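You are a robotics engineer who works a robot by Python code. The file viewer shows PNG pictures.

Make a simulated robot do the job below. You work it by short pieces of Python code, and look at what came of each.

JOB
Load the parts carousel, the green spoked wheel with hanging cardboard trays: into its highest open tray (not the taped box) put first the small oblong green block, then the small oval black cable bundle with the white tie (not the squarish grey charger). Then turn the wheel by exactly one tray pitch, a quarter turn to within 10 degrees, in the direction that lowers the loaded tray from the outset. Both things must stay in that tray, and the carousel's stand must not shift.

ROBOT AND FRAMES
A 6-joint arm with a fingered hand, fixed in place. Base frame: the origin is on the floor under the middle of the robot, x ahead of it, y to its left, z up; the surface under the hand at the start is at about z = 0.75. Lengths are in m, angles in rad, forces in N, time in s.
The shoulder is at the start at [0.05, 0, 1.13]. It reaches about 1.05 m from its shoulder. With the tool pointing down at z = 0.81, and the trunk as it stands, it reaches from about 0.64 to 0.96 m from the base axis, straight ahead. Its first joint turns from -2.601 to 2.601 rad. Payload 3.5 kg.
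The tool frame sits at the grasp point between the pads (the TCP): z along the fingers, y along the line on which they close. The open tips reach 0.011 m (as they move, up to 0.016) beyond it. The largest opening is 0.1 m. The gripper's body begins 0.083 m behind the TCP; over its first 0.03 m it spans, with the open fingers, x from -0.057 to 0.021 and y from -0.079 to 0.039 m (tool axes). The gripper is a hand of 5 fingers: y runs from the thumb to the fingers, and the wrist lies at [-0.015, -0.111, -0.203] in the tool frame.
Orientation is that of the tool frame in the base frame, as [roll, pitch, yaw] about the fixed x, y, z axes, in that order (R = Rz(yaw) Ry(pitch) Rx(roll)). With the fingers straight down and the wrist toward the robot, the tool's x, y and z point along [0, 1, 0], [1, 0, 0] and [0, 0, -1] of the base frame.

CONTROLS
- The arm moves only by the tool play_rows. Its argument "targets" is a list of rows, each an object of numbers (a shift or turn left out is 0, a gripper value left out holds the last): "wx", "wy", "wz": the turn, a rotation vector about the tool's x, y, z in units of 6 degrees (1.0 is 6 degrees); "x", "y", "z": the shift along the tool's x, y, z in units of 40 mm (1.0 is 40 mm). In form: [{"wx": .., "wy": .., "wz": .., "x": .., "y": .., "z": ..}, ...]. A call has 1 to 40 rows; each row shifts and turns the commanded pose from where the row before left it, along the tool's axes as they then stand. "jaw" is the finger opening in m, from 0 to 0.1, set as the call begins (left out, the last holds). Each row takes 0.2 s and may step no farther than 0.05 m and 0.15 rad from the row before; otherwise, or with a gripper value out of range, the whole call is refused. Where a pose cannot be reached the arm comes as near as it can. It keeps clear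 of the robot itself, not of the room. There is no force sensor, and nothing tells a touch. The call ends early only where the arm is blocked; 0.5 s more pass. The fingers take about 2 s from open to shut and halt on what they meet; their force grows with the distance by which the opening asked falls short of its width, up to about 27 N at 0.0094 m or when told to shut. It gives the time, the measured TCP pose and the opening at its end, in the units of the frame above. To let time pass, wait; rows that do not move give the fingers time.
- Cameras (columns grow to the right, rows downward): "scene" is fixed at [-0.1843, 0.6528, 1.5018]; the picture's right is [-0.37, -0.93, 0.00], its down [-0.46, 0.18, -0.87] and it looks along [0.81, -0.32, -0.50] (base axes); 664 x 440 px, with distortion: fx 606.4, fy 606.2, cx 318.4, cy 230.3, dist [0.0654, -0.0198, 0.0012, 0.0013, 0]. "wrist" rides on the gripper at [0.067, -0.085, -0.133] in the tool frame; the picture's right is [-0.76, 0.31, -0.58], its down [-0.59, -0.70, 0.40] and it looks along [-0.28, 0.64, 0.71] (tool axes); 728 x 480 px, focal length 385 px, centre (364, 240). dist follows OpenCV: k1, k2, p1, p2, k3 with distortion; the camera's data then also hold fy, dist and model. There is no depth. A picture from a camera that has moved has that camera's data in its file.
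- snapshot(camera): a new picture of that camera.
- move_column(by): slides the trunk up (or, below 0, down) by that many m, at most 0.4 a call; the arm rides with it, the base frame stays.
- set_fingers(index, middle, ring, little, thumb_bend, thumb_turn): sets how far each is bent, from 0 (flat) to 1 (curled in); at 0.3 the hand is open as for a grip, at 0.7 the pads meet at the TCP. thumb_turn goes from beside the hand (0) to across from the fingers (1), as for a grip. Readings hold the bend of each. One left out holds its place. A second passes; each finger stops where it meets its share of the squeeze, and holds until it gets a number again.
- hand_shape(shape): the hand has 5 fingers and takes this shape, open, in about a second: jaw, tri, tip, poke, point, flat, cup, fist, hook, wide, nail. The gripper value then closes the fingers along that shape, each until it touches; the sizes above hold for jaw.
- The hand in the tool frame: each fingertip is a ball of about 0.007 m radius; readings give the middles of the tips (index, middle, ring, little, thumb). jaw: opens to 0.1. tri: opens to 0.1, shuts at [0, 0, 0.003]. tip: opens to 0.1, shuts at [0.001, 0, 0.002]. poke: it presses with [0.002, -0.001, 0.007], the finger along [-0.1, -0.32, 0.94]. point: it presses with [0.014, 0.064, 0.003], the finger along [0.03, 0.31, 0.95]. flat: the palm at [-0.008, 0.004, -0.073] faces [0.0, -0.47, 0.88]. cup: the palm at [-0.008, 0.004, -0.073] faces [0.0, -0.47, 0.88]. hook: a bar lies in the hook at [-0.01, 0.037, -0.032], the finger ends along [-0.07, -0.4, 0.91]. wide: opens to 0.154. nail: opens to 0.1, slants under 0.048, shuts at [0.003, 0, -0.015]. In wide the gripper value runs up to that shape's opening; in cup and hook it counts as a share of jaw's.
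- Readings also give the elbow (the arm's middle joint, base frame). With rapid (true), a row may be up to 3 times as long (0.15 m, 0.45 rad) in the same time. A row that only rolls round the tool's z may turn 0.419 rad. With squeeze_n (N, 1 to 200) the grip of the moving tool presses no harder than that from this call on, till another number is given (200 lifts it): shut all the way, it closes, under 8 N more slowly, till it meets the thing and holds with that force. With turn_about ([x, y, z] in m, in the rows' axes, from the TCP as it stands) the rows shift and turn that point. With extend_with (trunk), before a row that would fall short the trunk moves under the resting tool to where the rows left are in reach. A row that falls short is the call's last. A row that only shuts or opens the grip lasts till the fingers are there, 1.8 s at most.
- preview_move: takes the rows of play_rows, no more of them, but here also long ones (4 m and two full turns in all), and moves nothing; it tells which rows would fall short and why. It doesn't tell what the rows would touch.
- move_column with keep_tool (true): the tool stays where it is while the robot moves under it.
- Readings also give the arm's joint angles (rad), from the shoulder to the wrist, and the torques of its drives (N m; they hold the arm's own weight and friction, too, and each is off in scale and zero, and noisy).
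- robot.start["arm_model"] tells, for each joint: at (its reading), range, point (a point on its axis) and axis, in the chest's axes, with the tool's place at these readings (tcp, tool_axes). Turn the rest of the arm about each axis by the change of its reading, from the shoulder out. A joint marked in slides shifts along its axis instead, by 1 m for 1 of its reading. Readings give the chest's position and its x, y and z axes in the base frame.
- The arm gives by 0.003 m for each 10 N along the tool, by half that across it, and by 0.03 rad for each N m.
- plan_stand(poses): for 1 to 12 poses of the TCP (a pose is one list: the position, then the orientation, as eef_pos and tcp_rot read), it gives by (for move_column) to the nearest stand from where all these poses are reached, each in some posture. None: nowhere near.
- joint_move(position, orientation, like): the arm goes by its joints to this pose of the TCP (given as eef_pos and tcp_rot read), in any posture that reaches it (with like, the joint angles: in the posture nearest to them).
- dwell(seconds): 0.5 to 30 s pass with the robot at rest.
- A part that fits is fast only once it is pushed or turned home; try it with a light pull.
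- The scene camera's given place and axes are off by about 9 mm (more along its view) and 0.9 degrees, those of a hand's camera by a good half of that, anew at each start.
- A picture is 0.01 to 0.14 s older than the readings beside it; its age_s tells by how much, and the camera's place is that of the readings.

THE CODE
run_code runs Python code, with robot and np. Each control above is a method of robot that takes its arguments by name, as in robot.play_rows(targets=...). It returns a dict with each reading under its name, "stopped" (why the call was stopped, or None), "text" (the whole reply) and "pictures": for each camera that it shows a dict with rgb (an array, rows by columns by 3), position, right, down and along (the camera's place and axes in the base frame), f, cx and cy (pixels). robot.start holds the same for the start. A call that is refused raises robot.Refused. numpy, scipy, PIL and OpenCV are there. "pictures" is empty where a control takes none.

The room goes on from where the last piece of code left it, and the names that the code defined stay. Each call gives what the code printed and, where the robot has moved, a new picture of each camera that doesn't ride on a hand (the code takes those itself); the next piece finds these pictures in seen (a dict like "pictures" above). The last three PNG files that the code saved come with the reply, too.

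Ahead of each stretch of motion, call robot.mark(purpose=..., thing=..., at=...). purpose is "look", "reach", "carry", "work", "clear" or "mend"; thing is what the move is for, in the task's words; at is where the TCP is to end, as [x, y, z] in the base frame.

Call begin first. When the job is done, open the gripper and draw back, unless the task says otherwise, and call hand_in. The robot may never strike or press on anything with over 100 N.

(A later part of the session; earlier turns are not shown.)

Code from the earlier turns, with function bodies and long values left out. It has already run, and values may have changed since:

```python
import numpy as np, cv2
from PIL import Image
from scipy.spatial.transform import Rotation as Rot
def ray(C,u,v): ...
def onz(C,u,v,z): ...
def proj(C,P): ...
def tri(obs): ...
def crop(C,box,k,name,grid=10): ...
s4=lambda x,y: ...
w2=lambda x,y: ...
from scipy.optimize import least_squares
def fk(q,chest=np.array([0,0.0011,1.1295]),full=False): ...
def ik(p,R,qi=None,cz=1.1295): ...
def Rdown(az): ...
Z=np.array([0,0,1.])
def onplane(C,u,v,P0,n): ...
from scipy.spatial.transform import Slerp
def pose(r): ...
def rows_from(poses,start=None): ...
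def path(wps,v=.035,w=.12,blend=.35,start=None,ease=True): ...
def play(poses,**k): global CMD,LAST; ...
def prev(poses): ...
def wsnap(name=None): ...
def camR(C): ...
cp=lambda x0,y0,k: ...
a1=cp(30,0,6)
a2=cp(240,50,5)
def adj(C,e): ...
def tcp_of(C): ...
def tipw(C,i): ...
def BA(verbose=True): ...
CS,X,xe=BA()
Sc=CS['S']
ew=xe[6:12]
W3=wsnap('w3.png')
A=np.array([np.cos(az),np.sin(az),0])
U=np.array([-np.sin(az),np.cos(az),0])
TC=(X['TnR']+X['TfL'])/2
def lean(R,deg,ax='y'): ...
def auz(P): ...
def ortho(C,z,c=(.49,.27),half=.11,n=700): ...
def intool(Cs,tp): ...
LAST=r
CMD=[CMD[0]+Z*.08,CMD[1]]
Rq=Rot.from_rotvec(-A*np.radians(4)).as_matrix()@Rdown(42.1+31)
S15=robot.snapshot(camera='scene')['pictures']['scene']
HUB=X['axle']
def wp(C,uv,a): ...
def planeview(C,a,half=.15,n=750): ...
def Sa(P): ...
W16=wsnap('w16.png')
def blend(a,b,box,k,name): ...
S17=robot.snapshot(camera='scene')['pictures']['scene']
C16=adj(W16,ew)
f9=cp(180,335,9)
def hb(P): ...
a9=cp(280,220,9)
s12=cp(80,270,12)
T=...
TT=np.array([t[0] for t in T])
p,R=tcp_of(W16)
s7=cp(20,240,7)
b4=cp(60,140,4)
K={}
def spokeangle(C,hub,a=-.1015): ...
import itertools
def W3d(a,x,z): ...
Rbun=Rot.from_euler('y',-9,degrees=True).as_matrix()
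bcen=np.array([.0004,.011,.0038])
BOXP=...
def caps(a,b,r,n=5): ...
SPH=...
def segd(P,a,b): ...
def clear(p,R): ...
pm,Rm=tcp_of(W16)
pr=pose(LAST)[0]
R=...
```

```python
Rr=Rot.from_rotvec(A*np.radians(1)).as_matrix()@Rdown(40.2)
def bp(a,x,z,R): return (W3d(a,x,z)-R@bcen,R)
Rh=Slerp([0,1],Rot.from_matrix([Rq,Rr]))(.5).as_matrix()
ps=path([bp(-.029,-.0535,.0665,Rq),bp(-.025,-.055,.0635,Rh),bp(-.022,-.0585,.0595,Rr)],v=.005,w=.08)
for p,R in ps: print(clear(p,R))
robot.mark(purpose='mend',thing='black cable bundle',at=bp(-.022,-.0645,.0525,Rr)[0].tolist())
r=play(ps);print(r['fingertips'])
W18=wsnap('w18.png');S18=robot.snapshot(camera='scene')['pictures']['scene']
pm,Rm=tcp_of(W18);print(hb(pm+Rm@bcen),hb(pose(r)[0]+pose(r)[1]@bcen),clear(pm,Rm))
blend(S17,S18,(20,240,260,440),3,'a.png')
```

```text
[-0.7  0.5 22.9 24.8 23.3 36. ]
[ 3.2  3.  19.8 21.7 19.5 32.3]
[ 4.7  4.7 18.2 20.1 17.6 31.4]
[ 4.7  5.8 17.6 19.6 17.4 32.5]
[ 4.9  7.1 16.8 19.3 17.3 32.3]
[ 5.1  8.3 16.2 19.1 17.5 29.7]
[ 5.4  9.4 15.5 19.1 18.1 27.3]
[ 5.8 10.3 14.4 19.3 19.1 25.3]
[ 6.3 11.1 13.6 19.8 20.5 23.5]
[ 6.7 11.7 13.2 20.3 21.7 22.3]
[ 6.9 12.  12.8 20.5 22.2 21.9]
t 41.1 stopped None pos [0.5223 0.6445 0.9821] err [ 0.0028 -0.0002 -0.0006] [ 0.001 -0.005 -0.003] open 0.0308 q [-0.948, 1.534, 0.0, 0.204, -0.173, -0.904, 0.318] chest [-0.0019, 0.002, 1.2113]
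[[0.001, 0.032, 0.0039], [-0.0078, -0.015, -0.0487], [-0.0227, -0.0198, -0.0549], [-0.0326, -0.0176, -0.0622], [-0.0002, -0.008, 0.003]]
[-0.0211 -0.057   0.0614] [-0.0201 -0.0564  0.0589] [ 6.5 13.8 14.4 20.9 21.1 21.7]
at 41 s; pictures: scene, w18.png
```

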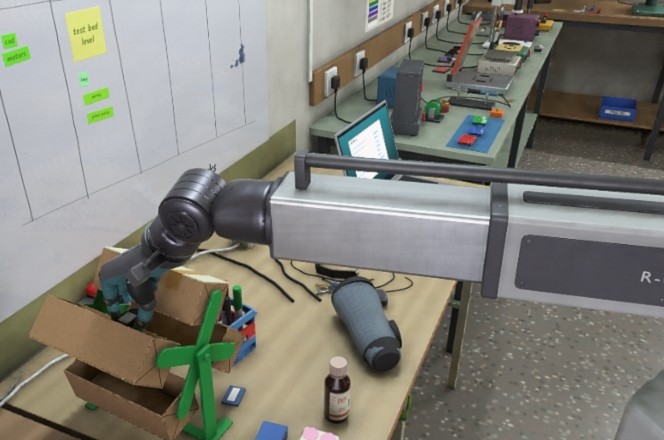

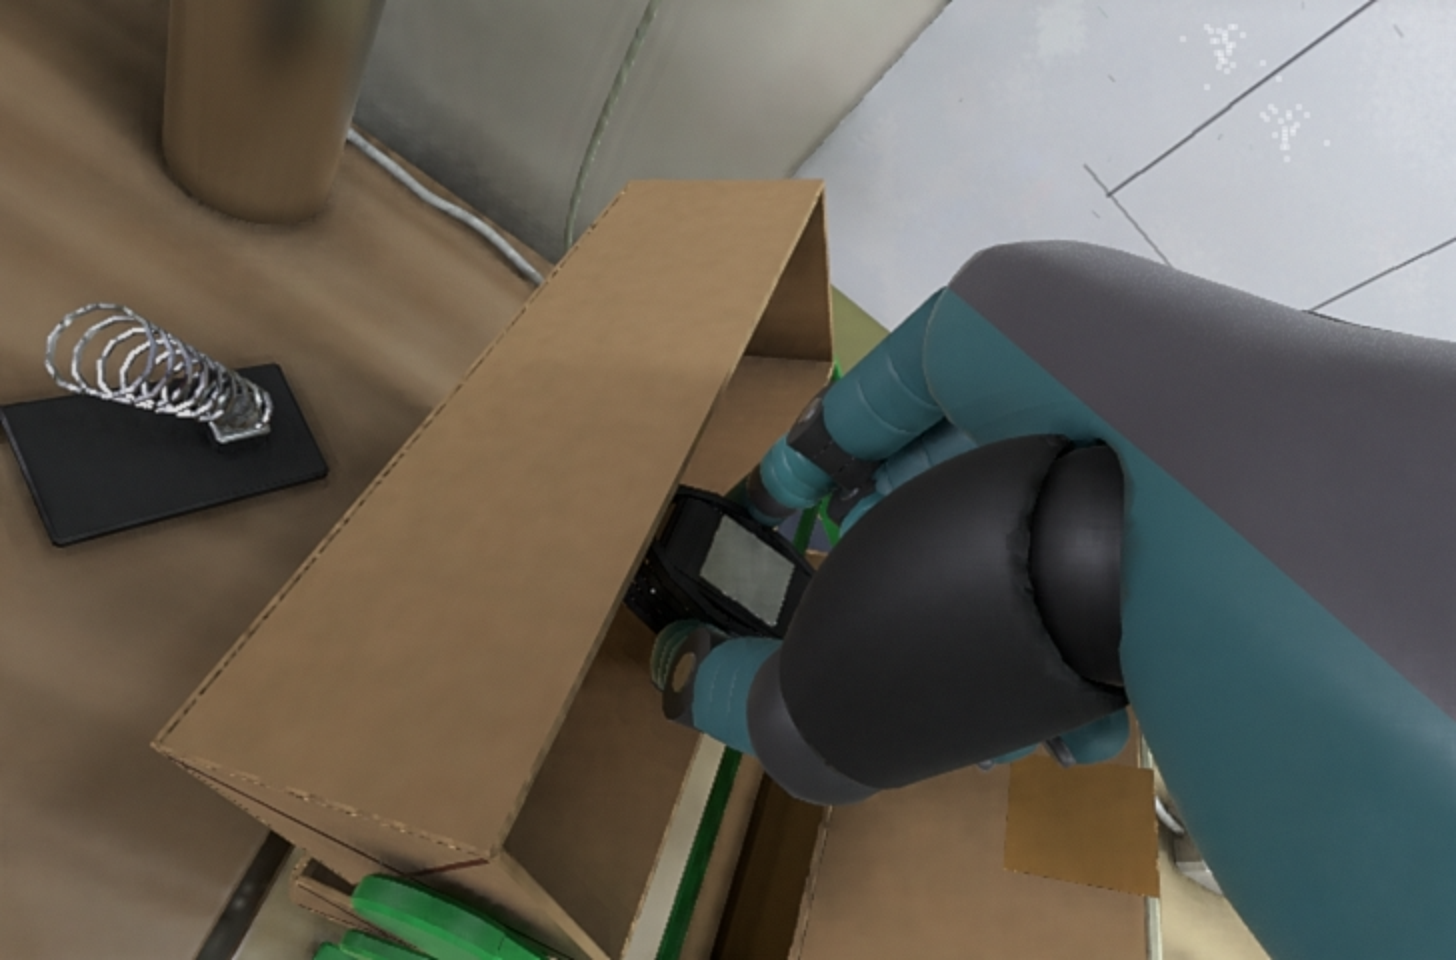

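```python
C18=adj(W18,ew);print(proj(C18,[K['TL'],K['BL'],K['BLfar']])*2+1)
blend(S17,S18,(140,270,250,440),5,'a.png')
print(spokeangle(Sa(S18),HUB+U*.0095))
ps=path([bp(-.022,-.0660,.0510,Rr)],v=.004)
r=play(ps)
W19=wsnap('w19.png');S19=robot.snapshot(camera='scene')['pictures']['scene']
pm,Rm=tcp_of(W19);print(hb(pm+Rm@bcen),hb(pose(r)[0]+pose(r)[1]@bcen),clear(pm,Rm))
blend(S18,S19,(20,270,250,440),3,'b.png')
```

```text
[[481.8041 856.0672]
 [150.8724 746.879 ]
 [627.3419 181.8411]]
[(57.7, 4949), (143.4, 4108), (233.0, 4880), (278.6, 4409), (328.2, 4114)]
t 42.3 stopped None pos [0.5155 0.648  0.9744] err [ 0.001  -0.0023  0.0002] [ 0.002 -0.005 -0.002] open 0.0308 q [-0.958, 1.524, 0.0, 0.206, -0.182, -0.895, 0.332] chest [-0.0019, 0.002, 1.2113]
[-0.022  -0.0637  0.0531] [-0.0228 -0.0636  0.0512] [ 7.8  6.1  7.6 19.6 27.2 22.9]
at 42 s; pictures: scene, a.png, w19.png
```

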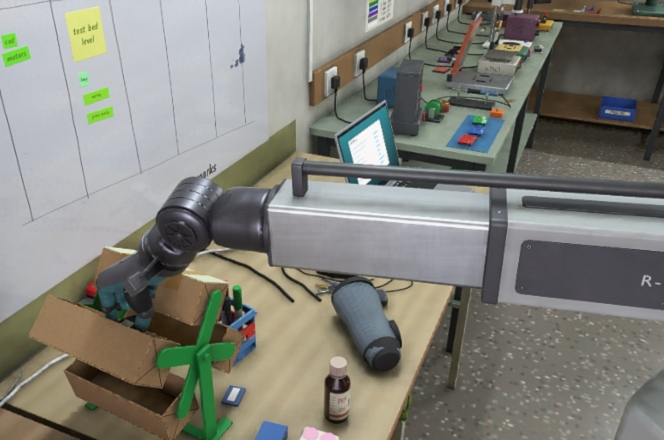

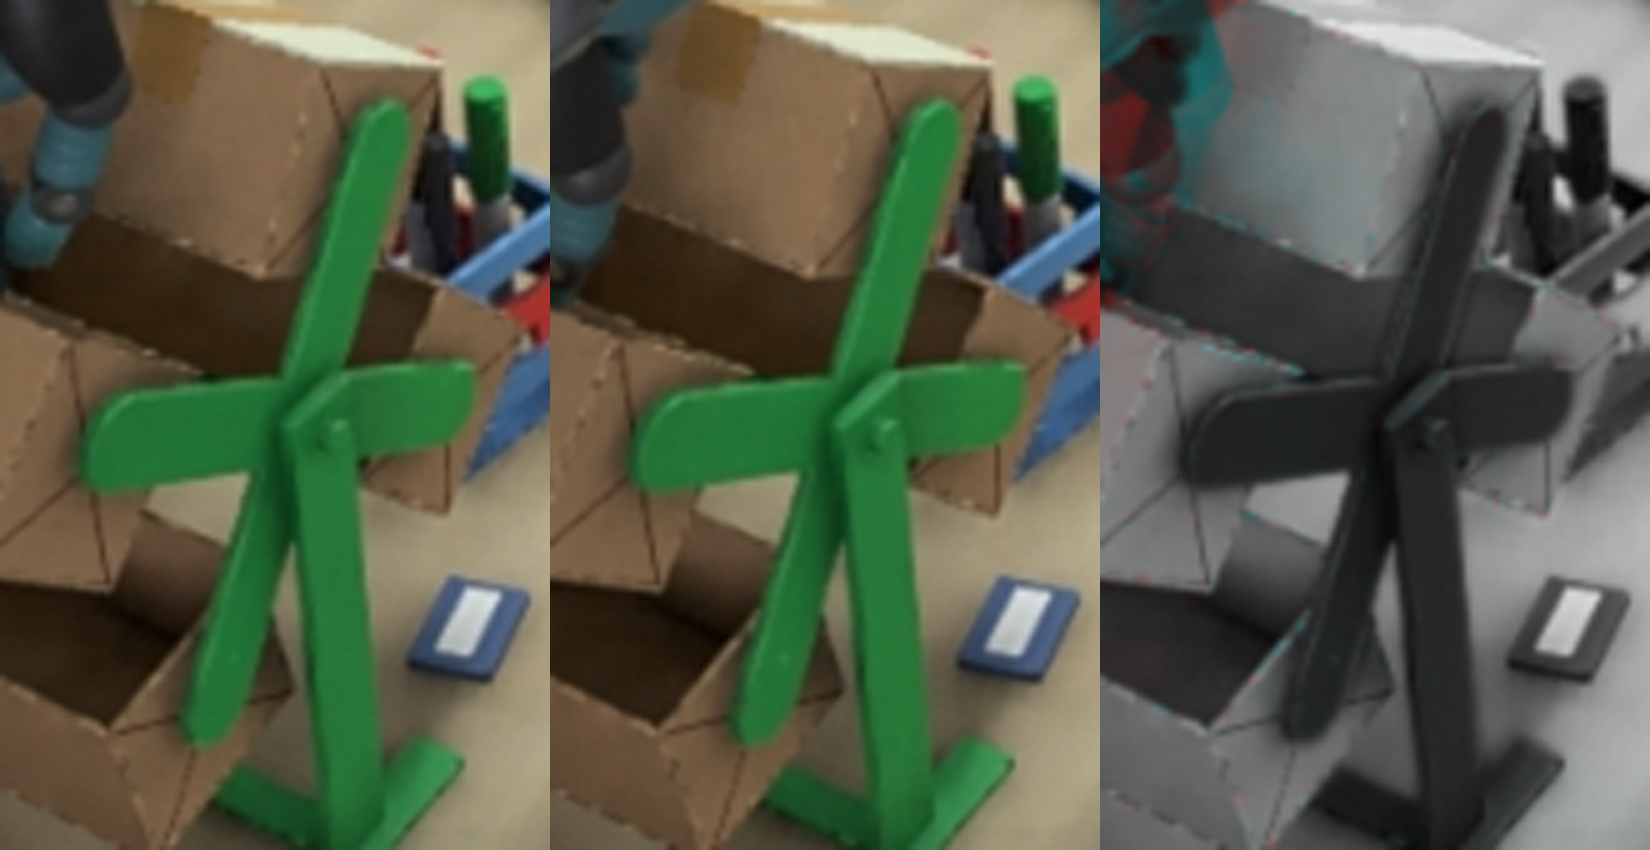

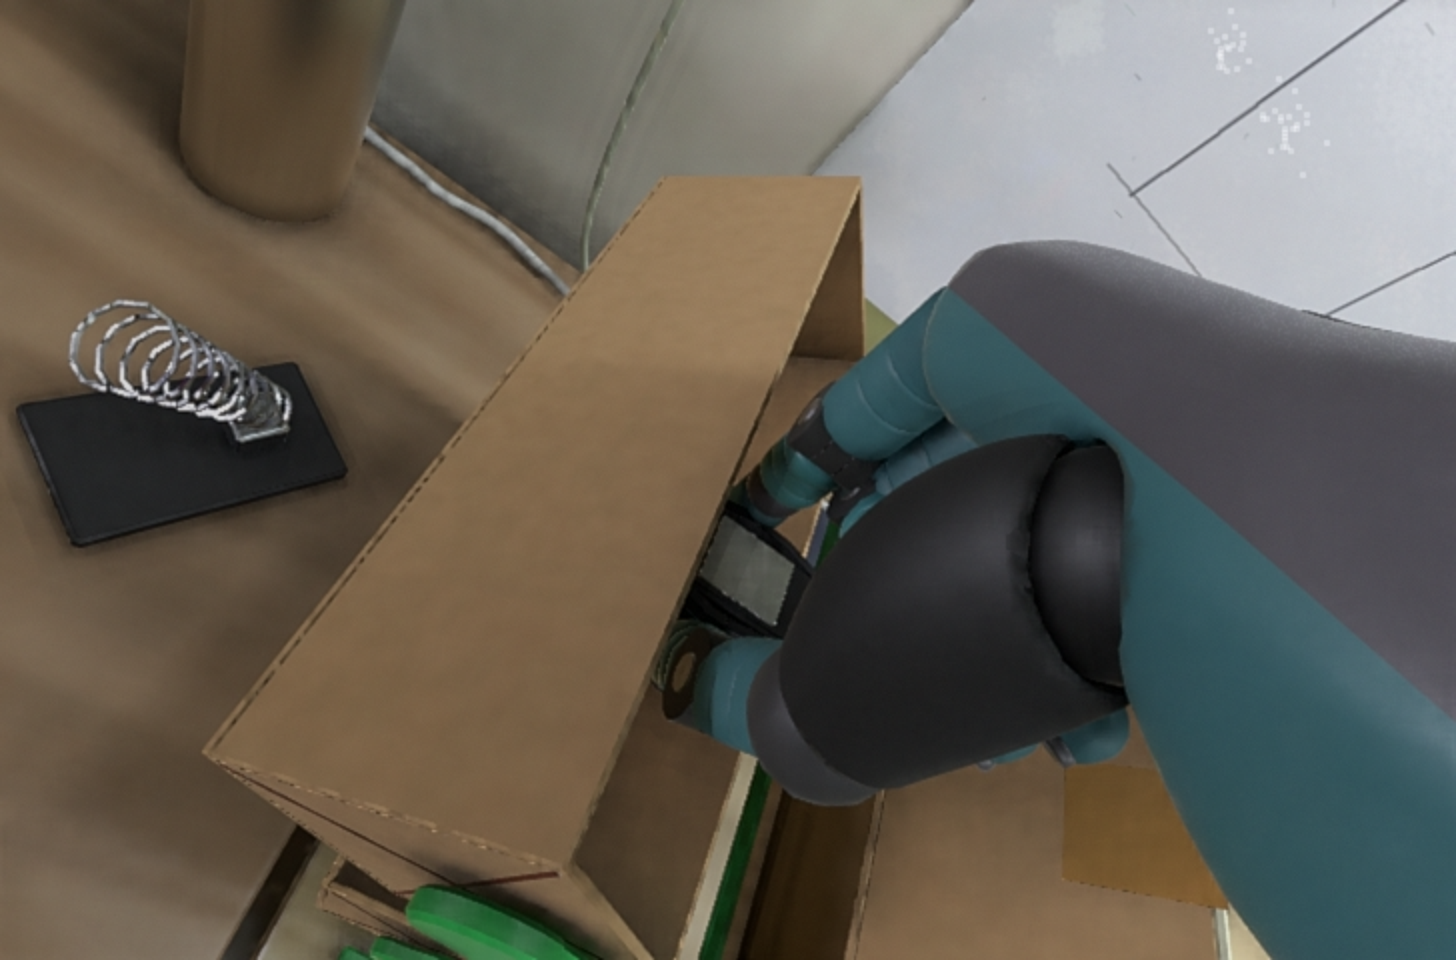

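```python
robot.mark(purpose='clear',thing='black cable bundle',at=W3d(-.04,-.045,.13).tolist())
r=play([tuple(CMD)],jaw=.051);print(r['fingertips'])
W20=wsnap('w20.png');S20=robot.snapshot(camera='scene')['pictures']['scene']
blend(S19,S20,(20,270,250,440),3,'b.png')
```

```text
t 45.1 stopped None pos [0.5155 0.648  0.9747] err [ 0.001  -0.0023  0.0005] [ 0.002 -0.005 -0.002] open 0.0527 q [-0.958, 1.524, 0.0, 0.206, -0.182, -0.895, 0.332] chest [-0.0019, 0.002, 1.2113]
[[0.0011, 0.0326, 0.0042], [-0.0079, -0.0114, -0.0326], [-0.0228, -0.0173, -0.0406], [-0.0332, -0.016, -0.0493], [-0.0004, -0.0329, 0.0026]]
at 45 s; pictures: scene, w20.png
```

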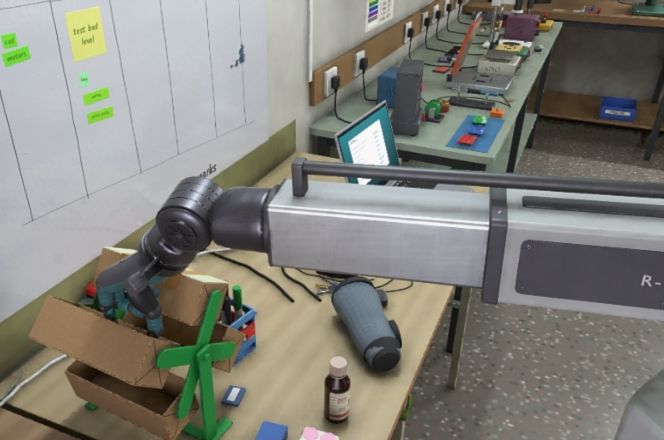

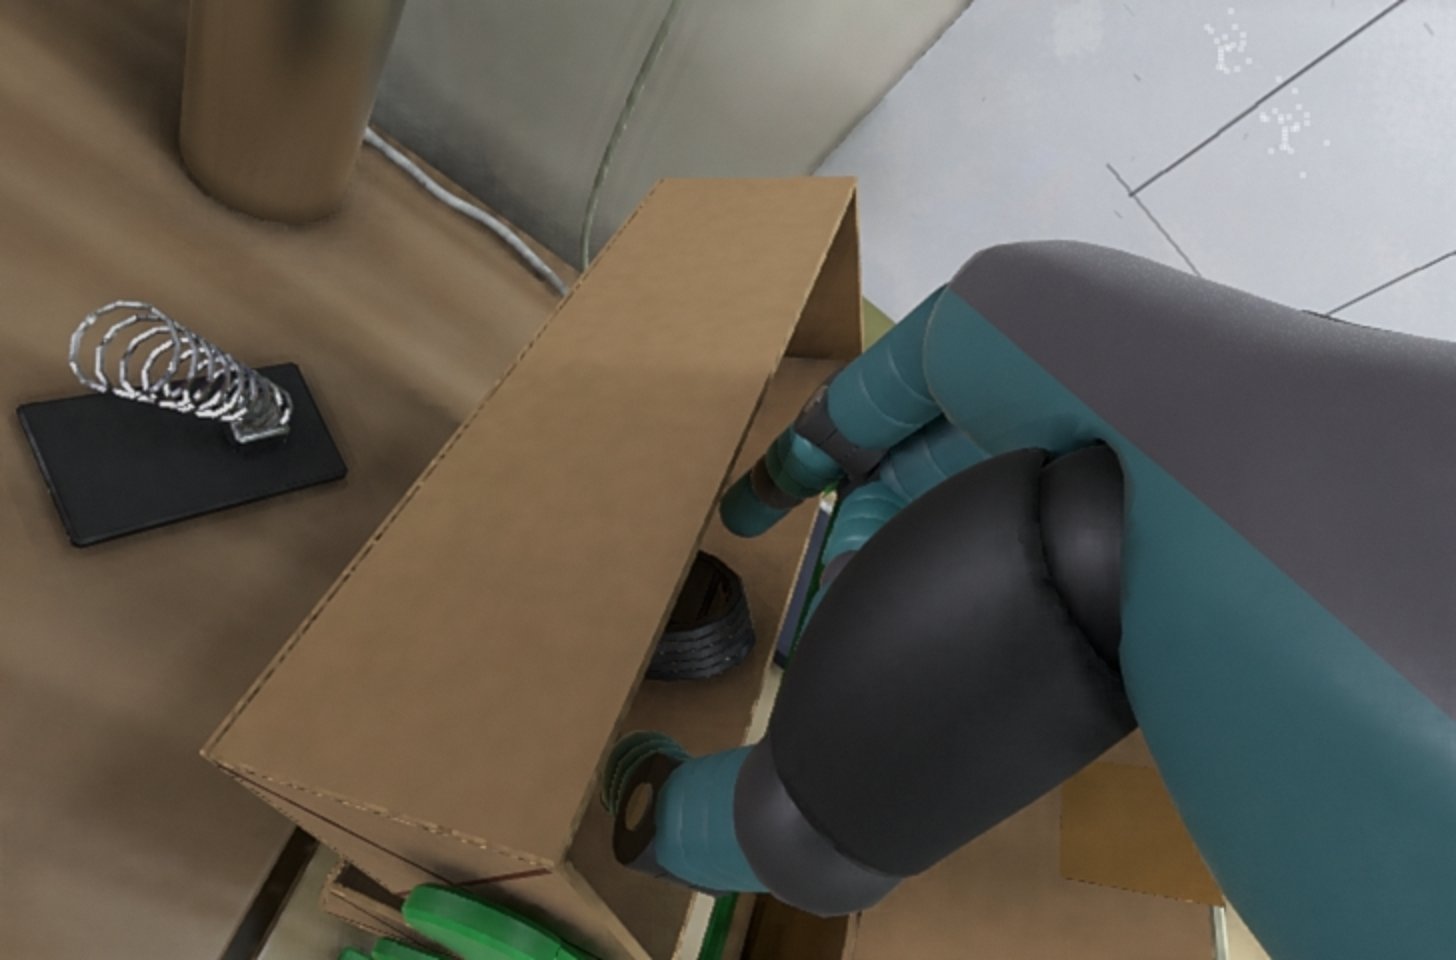

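```python
def Rpitch(azd,pitch): return Rdown(azd)@Rot.from_euler('x',-(90-pitch),degrees=True).as_matrix()
print(Rpitch(42,75)[:,2]@A)
Rw=Rpitch(42,80)
dst=W3d(-.215,-.045,.105)
robot.mark(purpose='clear',thing='black cable bundle',at=dst.tolist())
ps=path([(W3d(-.033,-.054,.070),Rr),(W3d(-.04,-.052,.145),Rr),(W3d(-.15,-.05,.145),Rw),(dst,Rw)],v=.03,blend=.4);prev(ps)
for p,R in ps[:5]: print(hb(p),clear(p,R)[1::2])
r=play(ps)
r=robot.hand_shape(shape='point');LAST=r;print(r['text'])
W21=wsnap('w21.png');S21=robot.snapshot(camera='scene')['pictures']['scene'];crop(S21,(140,180,380,440),5,'a.png')
```

```text
0.25881865089867223
would fall short: row 11, 12 (row 11: joint 3 at its end (1 is at the shoulder); short by 0.004 m and 0.0 rad; the last pose is in reach with the trunk moved by -0.1 m; with extend_with the robot looks for a place from which the rows are in reach)
fingertips at the last pose, as now bent (base frame): [[0.42, 0.534, 1.027], [0.388, 0.494, 1.056], [0.393, 0.479, 1.063], [0.399, 0.471, 1.071], [0.371, 0.49, 1.016]]
[-0.033  -0.0583  0.0645] [12.3 21.3 22.5]
[-0.0345 -0.0536  0.0861] [19.1 37.8 32.3]
[-0.037  -0.0528  0.1133] [30.8 63.8 52.5]
[-0.0445 -0.0522  0.135 ] [48.3 85.1 71.5]
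[-0.0631 -0.0516  0.1445] [56.9 93.9 76.8]
t 47.7 stopped None pos [0.4011 0.5196 1.0307] err [0.0076 0.0068 0.0062] [0.001 0.001 0.001] open 0.053 q [-1.014, 1.571, 0.0, 0.003, -0.288, -0.792, 0.4] chest [-0.0022, 0.0016, 1.2113]
time_s: 49.3
eef_pos: [0.4013, 0.5197, 1.0309]
tcp_rot: [2.969, 0.001, 2.303]
opening: 0.0001
shape: point
bend: [0.24, 0.98, 0.97, 0.95, 1.0, 0.58]
fingertips: [[0.0139, 0.066, -0.0054], [-0.0091, -0.0193, -0.0425], [-0.0227, -0.0207, -0.0461], [-0.0346, -0.0188, -0.0471], [0.0194, 0.0309, -0.0224]]
joint angles: [-1.014, 1.573, 0.0, 0.003, -0.286, -0.794, 0.398]
joint torques: [1.87, 15.1, -0.71, 0.15, -0.1, 0.82, 0.07]
elbow: [0.2566, 0.3263, 1.2137]
trunk travel left (down, up): [-0.705, 0.005]
chest position: [-0.0022, 0.0016, 1.2113]
chest axes: [[1.0, 0.0, 0.0013], [0.0, 1.0, -0.0016], [-0.0013, 0.0016, 1.0]]
at 49 s; pictures: scene, w21.png, a.png
```

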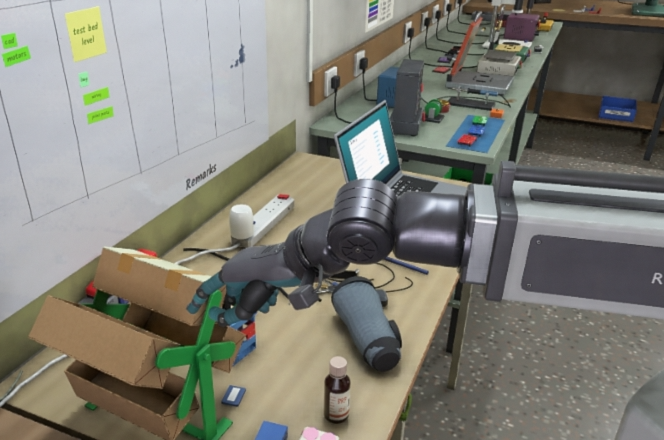

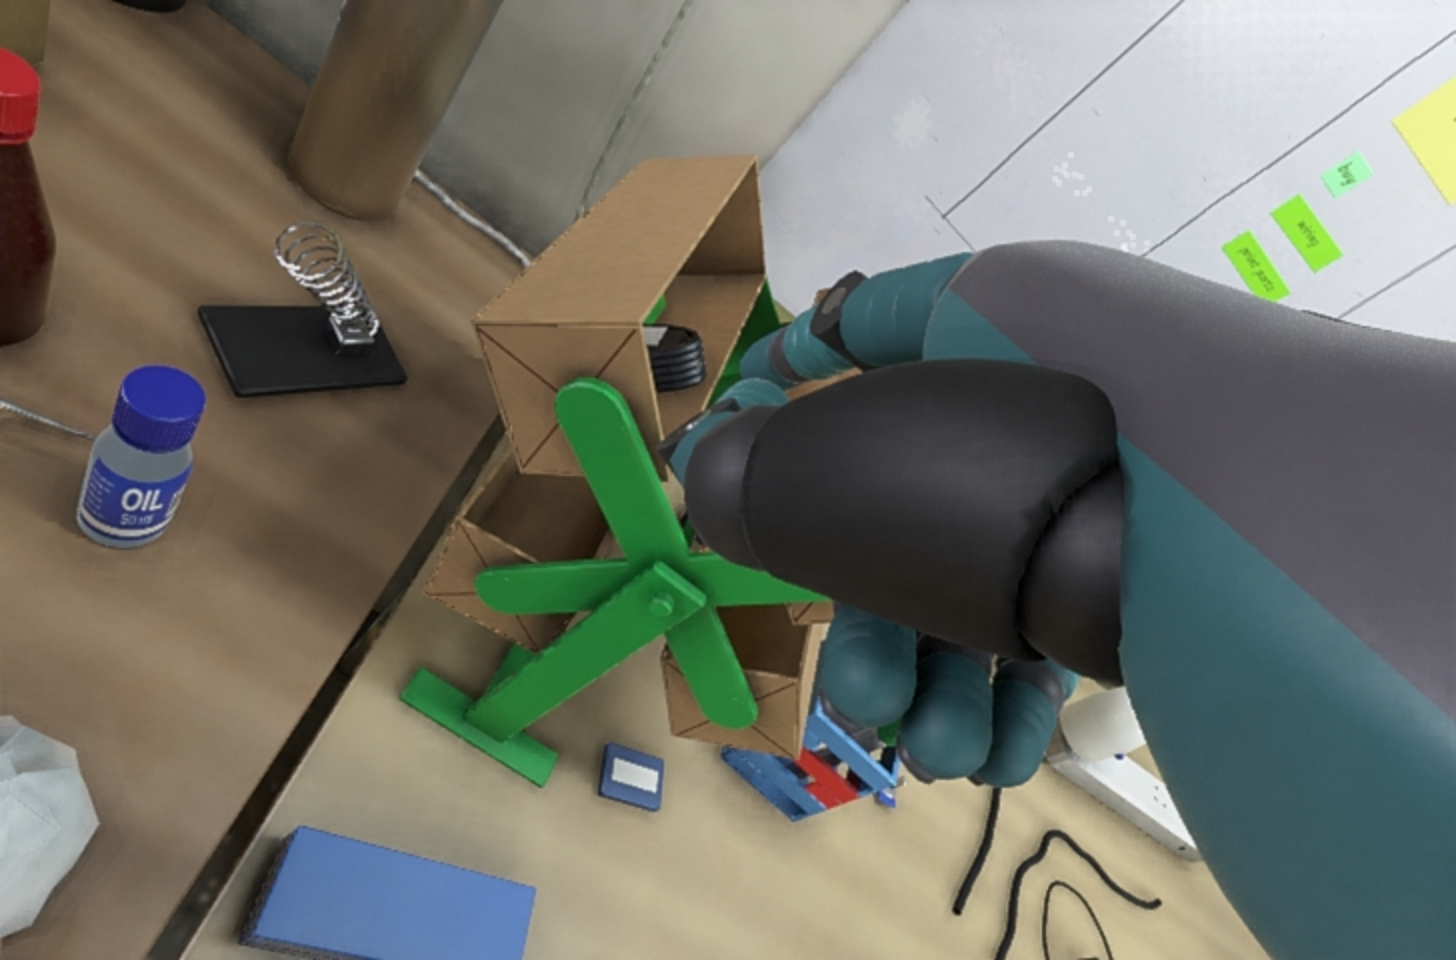

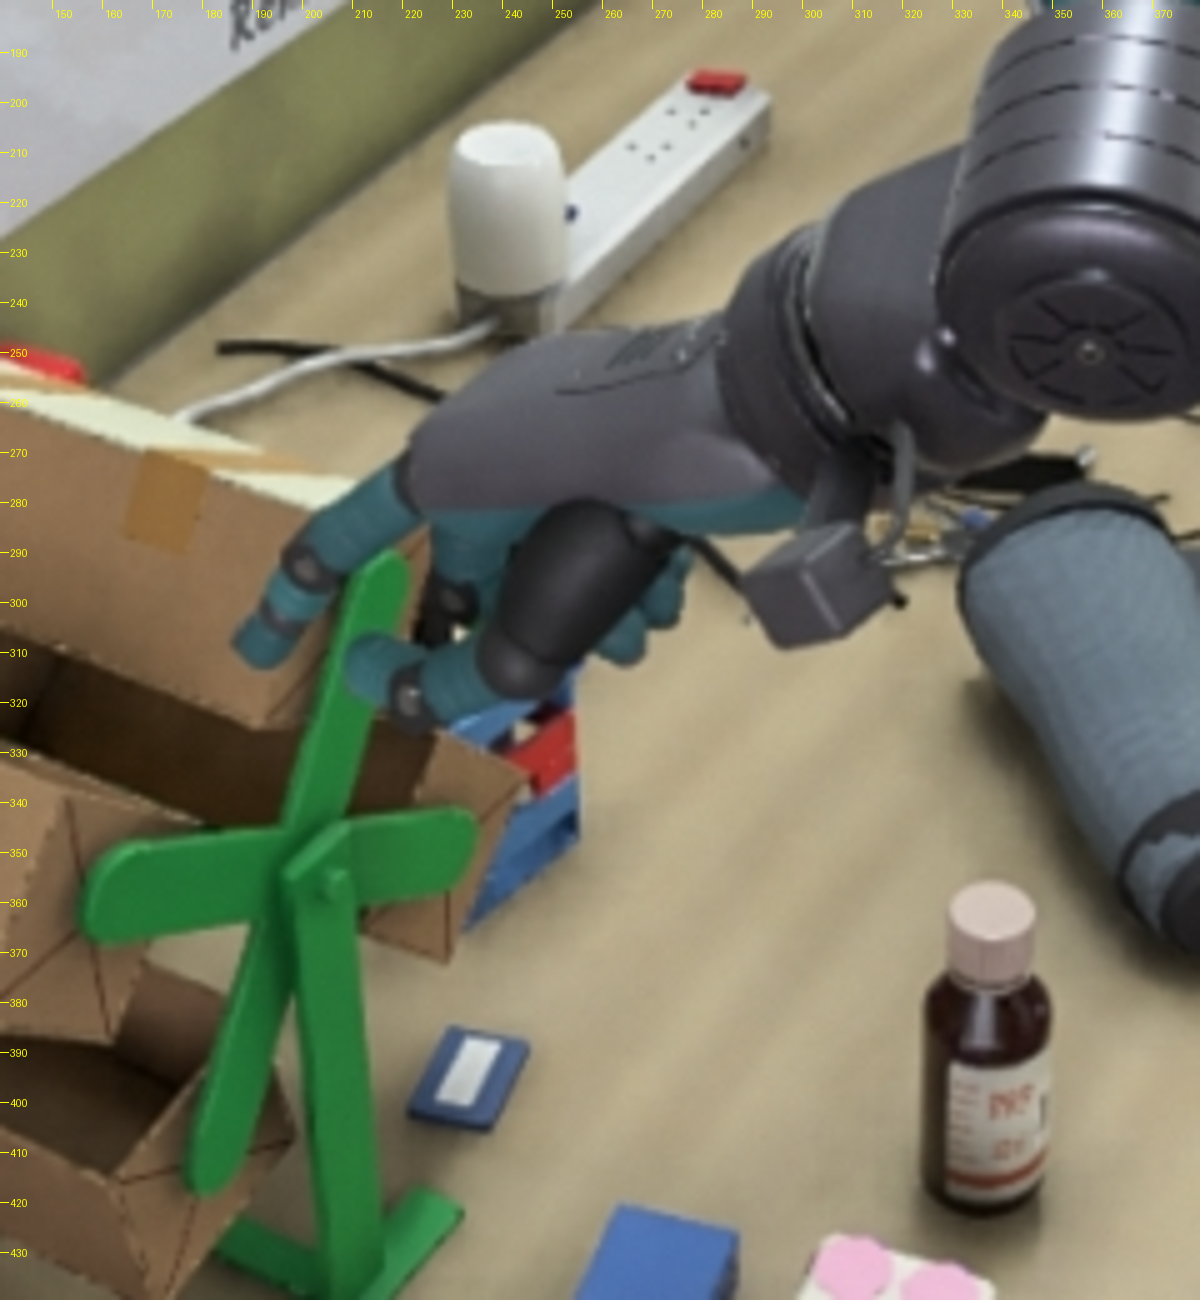

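```python
z0=[dict(x=0,y=0,z=0)]
print(robot.preview_move(targets=z0)['text']);p,R=pose(LAST);print(p+np.array(LAST['fingertips'])@R.T);print(ps[10][0],ps[11][0],p)
crop(W21,(190,150,420,400),6,'a.png');crop(W16,(110,280,240,480),7,'b.png')
```

```text
every row is in reach
fingertips at the last pose, as now bent (base frame): [[0.44, 0.572, 1.047], [0.389, 0.495, 1.069], [0.396, 0.483, 1.073], [0.406, 0.476, 1.074], [0.409, 0.551, 1.059]]
[[0.4397 0.5729 1.0475]
 [0.3878 0.4954 1.0695]
 [0.3954 0.4839 1.0728]
 [0.4046 0.4762 1.0741]
 [0.4081 0.5519 1.0583]]
[0.3983 0.5179 1.0287] [0.3935 0.5128 1.0245] [0.4013 0.5197 1.0309]
at 49 s; pictures: scene, a.png, b.png
```

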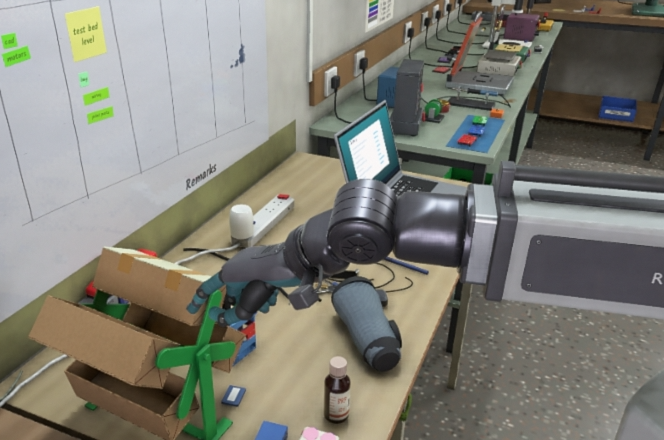

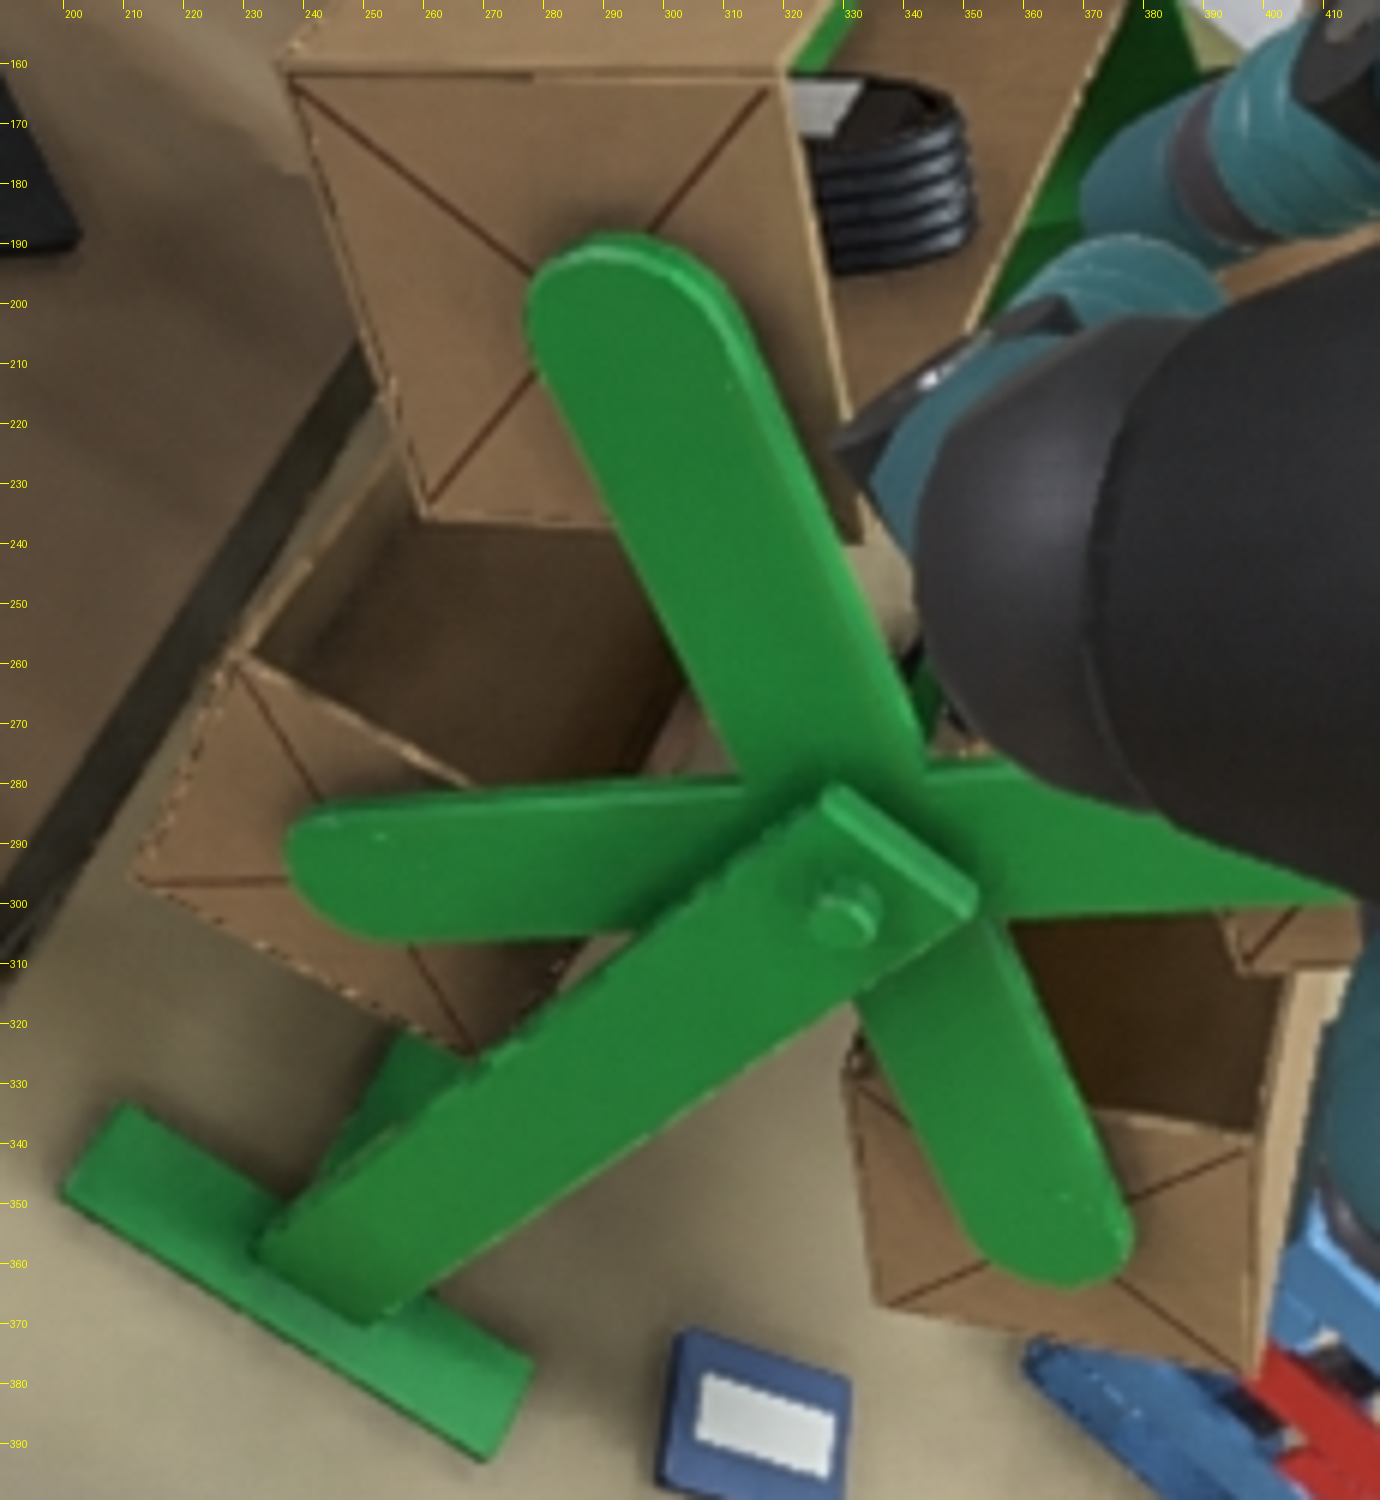

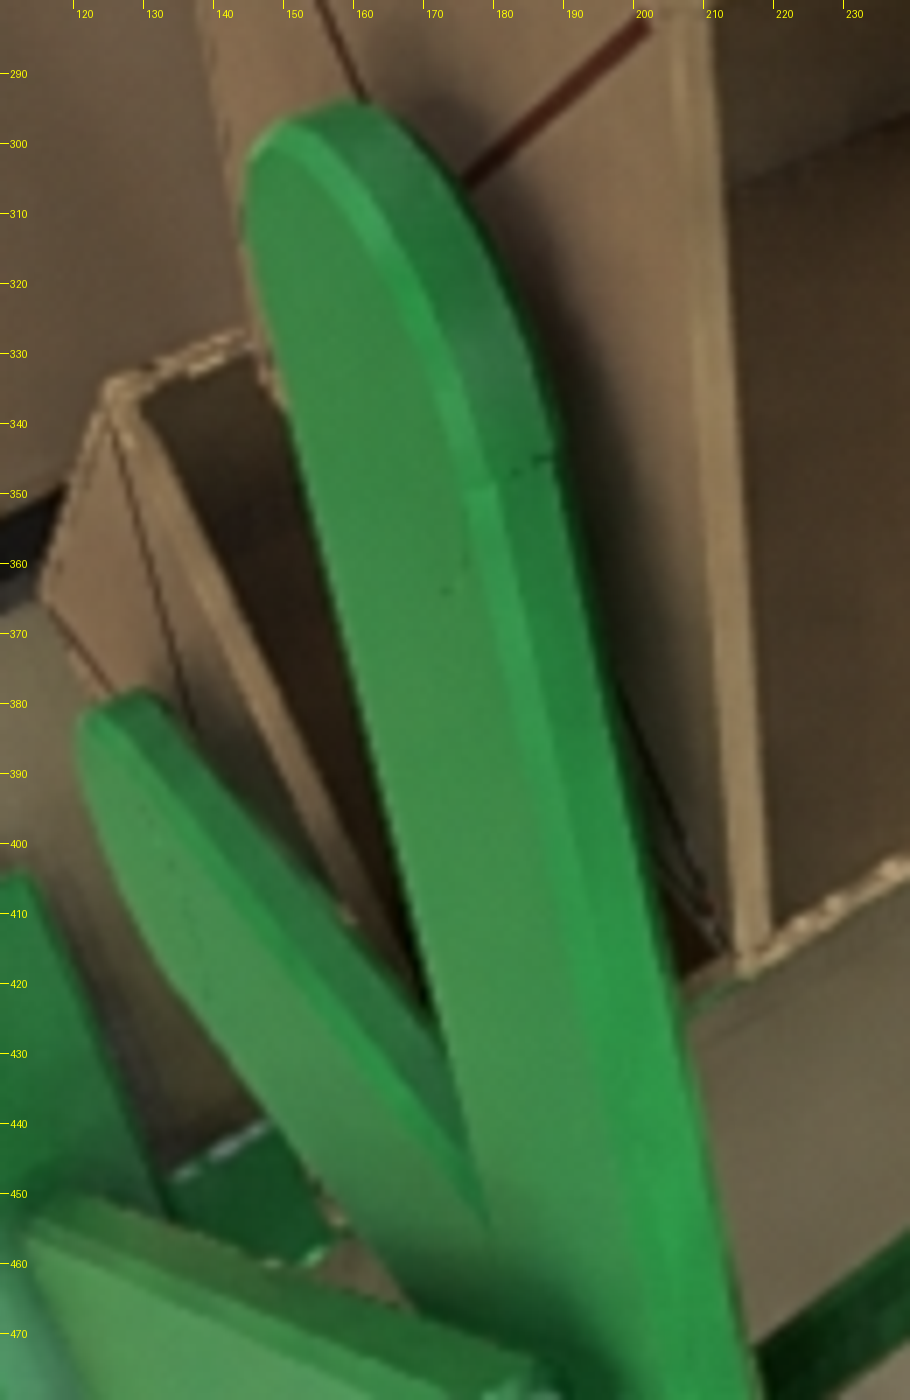

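```python
CMD=[np.array([.4019,.5191,1.0310]),Rw]
C21=adj(W21,ew);a6=cp(190,150,6);b7=cp(110,280,7)
for k,o in [('dot L',[(C16,*b7(447,592)),(C21,*a6(729,385))]),('dot LL',[(Sc,*s7(1167,1134)),(C21,*a6(380,836))]),
 ('postTL',[(C16,*b7(25,1230)),(C21,*a6(820,805)),(Sc,*s7(1240,808))]),('axle',[(C21,*a6(838,925)),(Sc,*s7(1302,822))]),
 ('TL',[(C16,*b4(578,552)),(C21,*a6(783,72)),(Sc,*s7(936,688))]),('BL',[(C16,*b4(266,266)),(C21,*a6(282,70)),(Sc,*s7(797,1010))]),('BR',[(C21,*a6(424,517)),(Sc,*s7(996,1036))]),
 ('LLtop',[(C16,*b4(262,778)),(C21,*a6(232,658)),(Sc,*s7(988,1240))]),
 ('ft1',[(C16,*w2(169,833)),(C21,*a6(60,1187))]),('ft2',[(C16,*w2(223,808)),(C21,*a6(127,1100))]),('ft3',[(Sc,*f9(975-585,738)),(C21,*a6(535,1363))]),('ft4',[(Sc,*f9(1060-585,783)),(C21,*a6(488,1460))])]:
    P,e=tri(o);print(k,hb(P),e)
print('post foot',hb(onz(C21,*a6(250,1250),.7545)),hb(onz(C21,*a6(368,1326),.7545)),' was',hb(onz(CS['W1'],*a1(378,1112),.7545)),hb(onz(CS['W1'],*a1(497,1202),.7545)),hb(onz(CS['W2'],*a2(188,885),.7545)))
for k in('ft1','ft2','ft3','ft4'):print(k,hb(X[k]))
Image.fromarray(np.hstack([planeview(C21,-.1005),planeview(Sa(S21),-.1005)])).save('a.png')
```

```text
dot L [-0.1003 -0.068   0.0521] [0.0016, 0.0016]
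dot LL [-0.1155 -0.0634 -0.0352] [0.0008, 0.0008]
postTL [-0.1254 -0.041   0.0334] [0.0073, 0.0084, 0.0016]
axle [-0.115  -0.0128  0.0035] [0.0003, 0.0003]
TL [-0.0927 -0.0865  0.0848] [0.0014, 0.0012, 0.0019]
BL [-0.0911 -0.1286  0.0416] [0.0017, 0.0008, 0.0019]
BR [-0.0962 -0.085   0.    ] [0.0003, 0.0003]
LLtop [-0.0912 -0.0906 -0.0512] [0.0008, 0.0007, 0.0009]
ft1 [-0.1135 -0.0573 -0.1662] [0.0005, 0.0005]
ft2 [-0.0969 -0.0561 -0.1612] [0.0005, 0.0005]
ft3 [-0.1034  0.0292 -0.1568] [0.0009, 0.0009]
ft4 [-0.1218  0.0287 -0.1585] [0.0007, 0.0007]
post foot [-0.1068 -0.0245 -0.165 ] [-0.1079  0.0005 -0.165 ]  was [-0.1067 -0.0134 -0.165 ] [-0.1075  0.0113 -0.165 ] [-0.1064  0.0114 -0.165 ]
ft1 [-0.113  -0.0465 -0.1688]
ft2 [-0.0959 -0.0448 -0.1653]
ft3 [-0.0977  0.045  -0.1632]
ft4 [-0.1159  0.0445 -0.1647]
at 49 s; pictures: a.png
```

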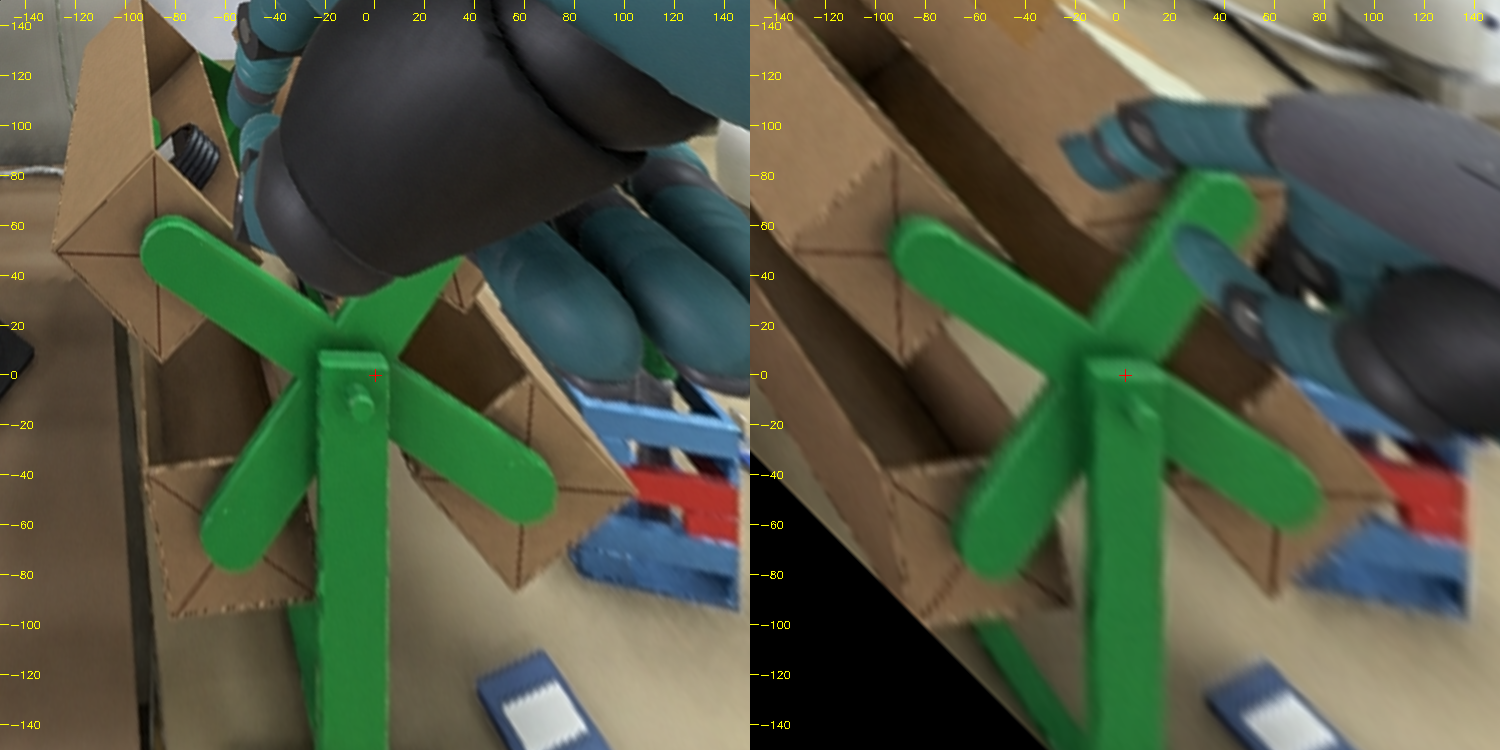

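```python
def green_pts(C):
    im=cv2.resize(C['rgb'],None,fx=3,fy=3,interpolation=cv2.INTER_CUBIC).astype(float)
    m=((im[...,1]-im[...,0])/(im[...,1]+im[...,0]+10)>.17)&(im[...,1]>1.25*im[...,2])
    cs,_=cv2.findContours(m.astype(np.uint8),cv2.RETR_LIST,cv2.CHAIN_APPROX_NONE)
    P=np.vstack([c[:,0] for c in cs if len(c)>150]).astype(float)[::3]
    return (P+.5)/3-.5
def rays(C,P):
    if 'dist' in C:
        Km=np.array([[C['f'],0,C['cx']],[0,C['fy'],C['cy']],[0,0,1]]);p=cv2.undistortPoints(P[:,None],Km,np.array(C['dist'],float))[:,0]
    else: p=(P-[C['cx'],C['cy']])/C['f']
    D=p[:,:1]*C['right']+p[:,1:]*C['down']+C['along'];M=np.stack([A,-U,Z],1)
    return hb(C['position']),D@M
def cut(o,D,a,yaw=0):  # plane a = a0 + yaw*x
    t=(a+yaw*o[1]-o[0])/(D[:,0]-yaw*D[:,1]);return o[1:]+t[:,None]*D[:,1:]
def sdcross(Q,th,L,hw):
    c,s=np.cos(th),np.sin(th);u=Q@[c,s];v=Q@[-s,c]
    f=lambda a,b:np.hypot(np.maximum(abs(a)-L,0),b)-hw
    return np.minimum(f(u,v),f(v,u))
def fitwheel(cams,th,hx=0,hz=0,af=-.1005,free=False,geo=None,yaw=0):
    tk,L,hw=geo or (.004,.08,.0128)
    x=np.array([np.radians(th),hx,hz,af,tk,L,hw]);R_=[rays(C,green_pts(C)) for C in cams]
    def sd(x,o,D): return np.min([sdcross(cut(o,D,x[3]+x[4]*k,yaw)-x[1:3],x[0],x[5],x[6]) for k in(0,.5,1)],0)
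    for lim in(.006,.003,.002):
        sel=[]
        for o,D in R_:
            Q=cut(o,D,x[3])-x[1:3];Qp=cut(o,D,x[3]-.005)-x[1:3]
            k=(abs(sd(x,o,D))<lim)&(np.hypot(*Q.T)>.03)&~((abs(Qp[:,0])<.019)&(Qp[:,1]<.02));sel.append((o,D[k]))
        n=7 if free else 3
        r=least_squares(lambda y:np.concatenate([sd(np.r_[y,x[n:]],o,D) for o,D in sel])*1000,x[:n],loss='soft_l1',f_scale=.4,x_scale=.001);x[:n]=r.x
    return dict(th=round(np.degrees(x[0]),2),hub=x[1:3],af=x[3].round(4),geo=x[4:],rms=np.sqrt(np.mean(r.fun**2)).round(2),n=[len(D) for o,D in sel])
F0=fitwheel([Sc,CS['W1'],CS['W2']],46.7,free=True);print(F0)
GEO=tuple(F0['geo'])
for nm,C in(('S0',Sc),('W1',CS['W1']),('W2',CS['W2'])): print(nm,fitwheel([C],46.7,af=F0['af'],geo=GEO))
for nm,C in(('S21',Sa(S21)),('W21',C21),('W16',C16)): print(nm,fitwheel([C],55.7,hx=-.01,af=F0['af'],geo=GEO,yaw=-.033))
print(fitwheel([Sa(S17),C21,C16],55.7,hx=-.01,free=True,geo=GEO,yaw=-.033))
```

```text
{'th': np.float64(46.79), 'hub': array([0.0007, 0.0019]), 'af': np.float64(-0.1005), 'geo': array([0.0039, 0.0813, 0.0131]), 'rms': np.float64(0.59), 'n': [301, 523, 587]}
S0 {'th': np.float64(47.03), 'hub': array([0.0007, 0.0019]), 'af': np.float64(-0.1005), 'geo': array([0.0039, 0.0813, 0.0131]), 'rms': np.float64(0.75), 'n': [303]}
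W1 {'th': np.float64(46.73), 'hub': array([0.0006, 0.002 ]), 'af': np.float64(-0.1005), 'geo': array([0.0039, 0.0813, 0.0131]), 'rms': np.float64(0.51), 'n': [524]}
W2 {'th': np.float64(46.73), 'hub': array([0.0008, 0.0019]), 'af': np.float64(-0.1005), 'geo': array([0.0039, 0.0813, 0.0131]), 'rms': np.float64(0.52), 'n': [584]}
S21 {'th': np.float64(57.48), 'hub': array([-0.0064, -0.0009]), 'af': np.float64(-0.1005), 'geo': array([0.0039, 0.0813, 0.0131]), 'rms': np.float64(0.81), 'n': [302]}
W21 {'th': np.float64(57.12), 'hub': array([-0.0112,  0.0012]), 'af': np.float64(-0.1005), 'geo': array([0.0039, 0.0813, 0.0131]), 'rms': np.float64(0.54), 'n': [444]}
W16 {'th': np.float64(56.85), 'hub': array([-0.0099,  0.0014]), 'af': np.float64(-0.1005), 'geo': array([0.0039, 0.0813, 0.0131]), 'rms': np.float64(0.94), 'n': [293]}
{'th': np.float64(56.85), 'hub': array([-0.0105,  0.0017]), 'af': np.float64(-0.1016), 'geo': array([0.0051, 0.0812, 0.013 ]), 'rms': np.float64(0.87), 'n': [152, 422, 406]}
at 49 s; pictures: none, as the robot has not moved
```

```python
print('die',[hb(tri([(CS['W2'],*w2(228,357)),(adj(W3,ew),*w2(255,0))])[0])],[hb(onz(CS['W2'],*w2(*p),.81)) for p in[(33,370),(228,357),(265,490),(65,515)]])
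FT=np.array([.0139,.066,-.0054])
def fp(a,x,z,R=None): R=Rw if R is None else R;return (W3d(a,x,z)-R@FT,R)
def tipnow(C=None):
    p,R=pose(LAST);t=np.array(LAST['fingertips'][0]);o=[hb(p+R@t)]
    if C is not None: p,R=tcp_of(C);o.append(hb(p+R@t))
    return o
print(tipnow(W21))
ps=path([fp(-.132,-.055,.03),fp(-.132,-.045,-.105),fp(-.1055,-.041,-.118)],v=.035,blend=.4);prev(ps)
print([round(ik(p,R,cz=1.211)[0][3],3) for p,R in ps])
```

```text
die [array([-0.2474, -0.0269, -0.141 ])] [array([-0.3054, -0.002 , -0.1095]), array([-0.2541, -0.0085, -0.1095]), array([-0.2497,  0.0427, -0.1095]), array([-0.3012,  0.0462, -0.1095])]
[array([-0.1404, -0.0586,  0.1281]), array([-0.1389, -0.0617,  0.1297])]
every row is in reach
fingertips at the last pose, as now bent (base frame): [[0.477, 0.583, 0.801], [0.426, 0.506, 0.823], [0.433, 0.494, 0.827], [0.443, 0.487, 0.828], [0.446, 0.562, 0.813]]
[np.float64(0.004), np.float64(0.008), np.float64(0.014), np.float64(0.021), np.float64(0.028), np.float64(0.037), np.float64(0.048), np.float64(0.061), np.float64(0.08), np.float64(0.089)]
at 49 s; pictures: scene
```

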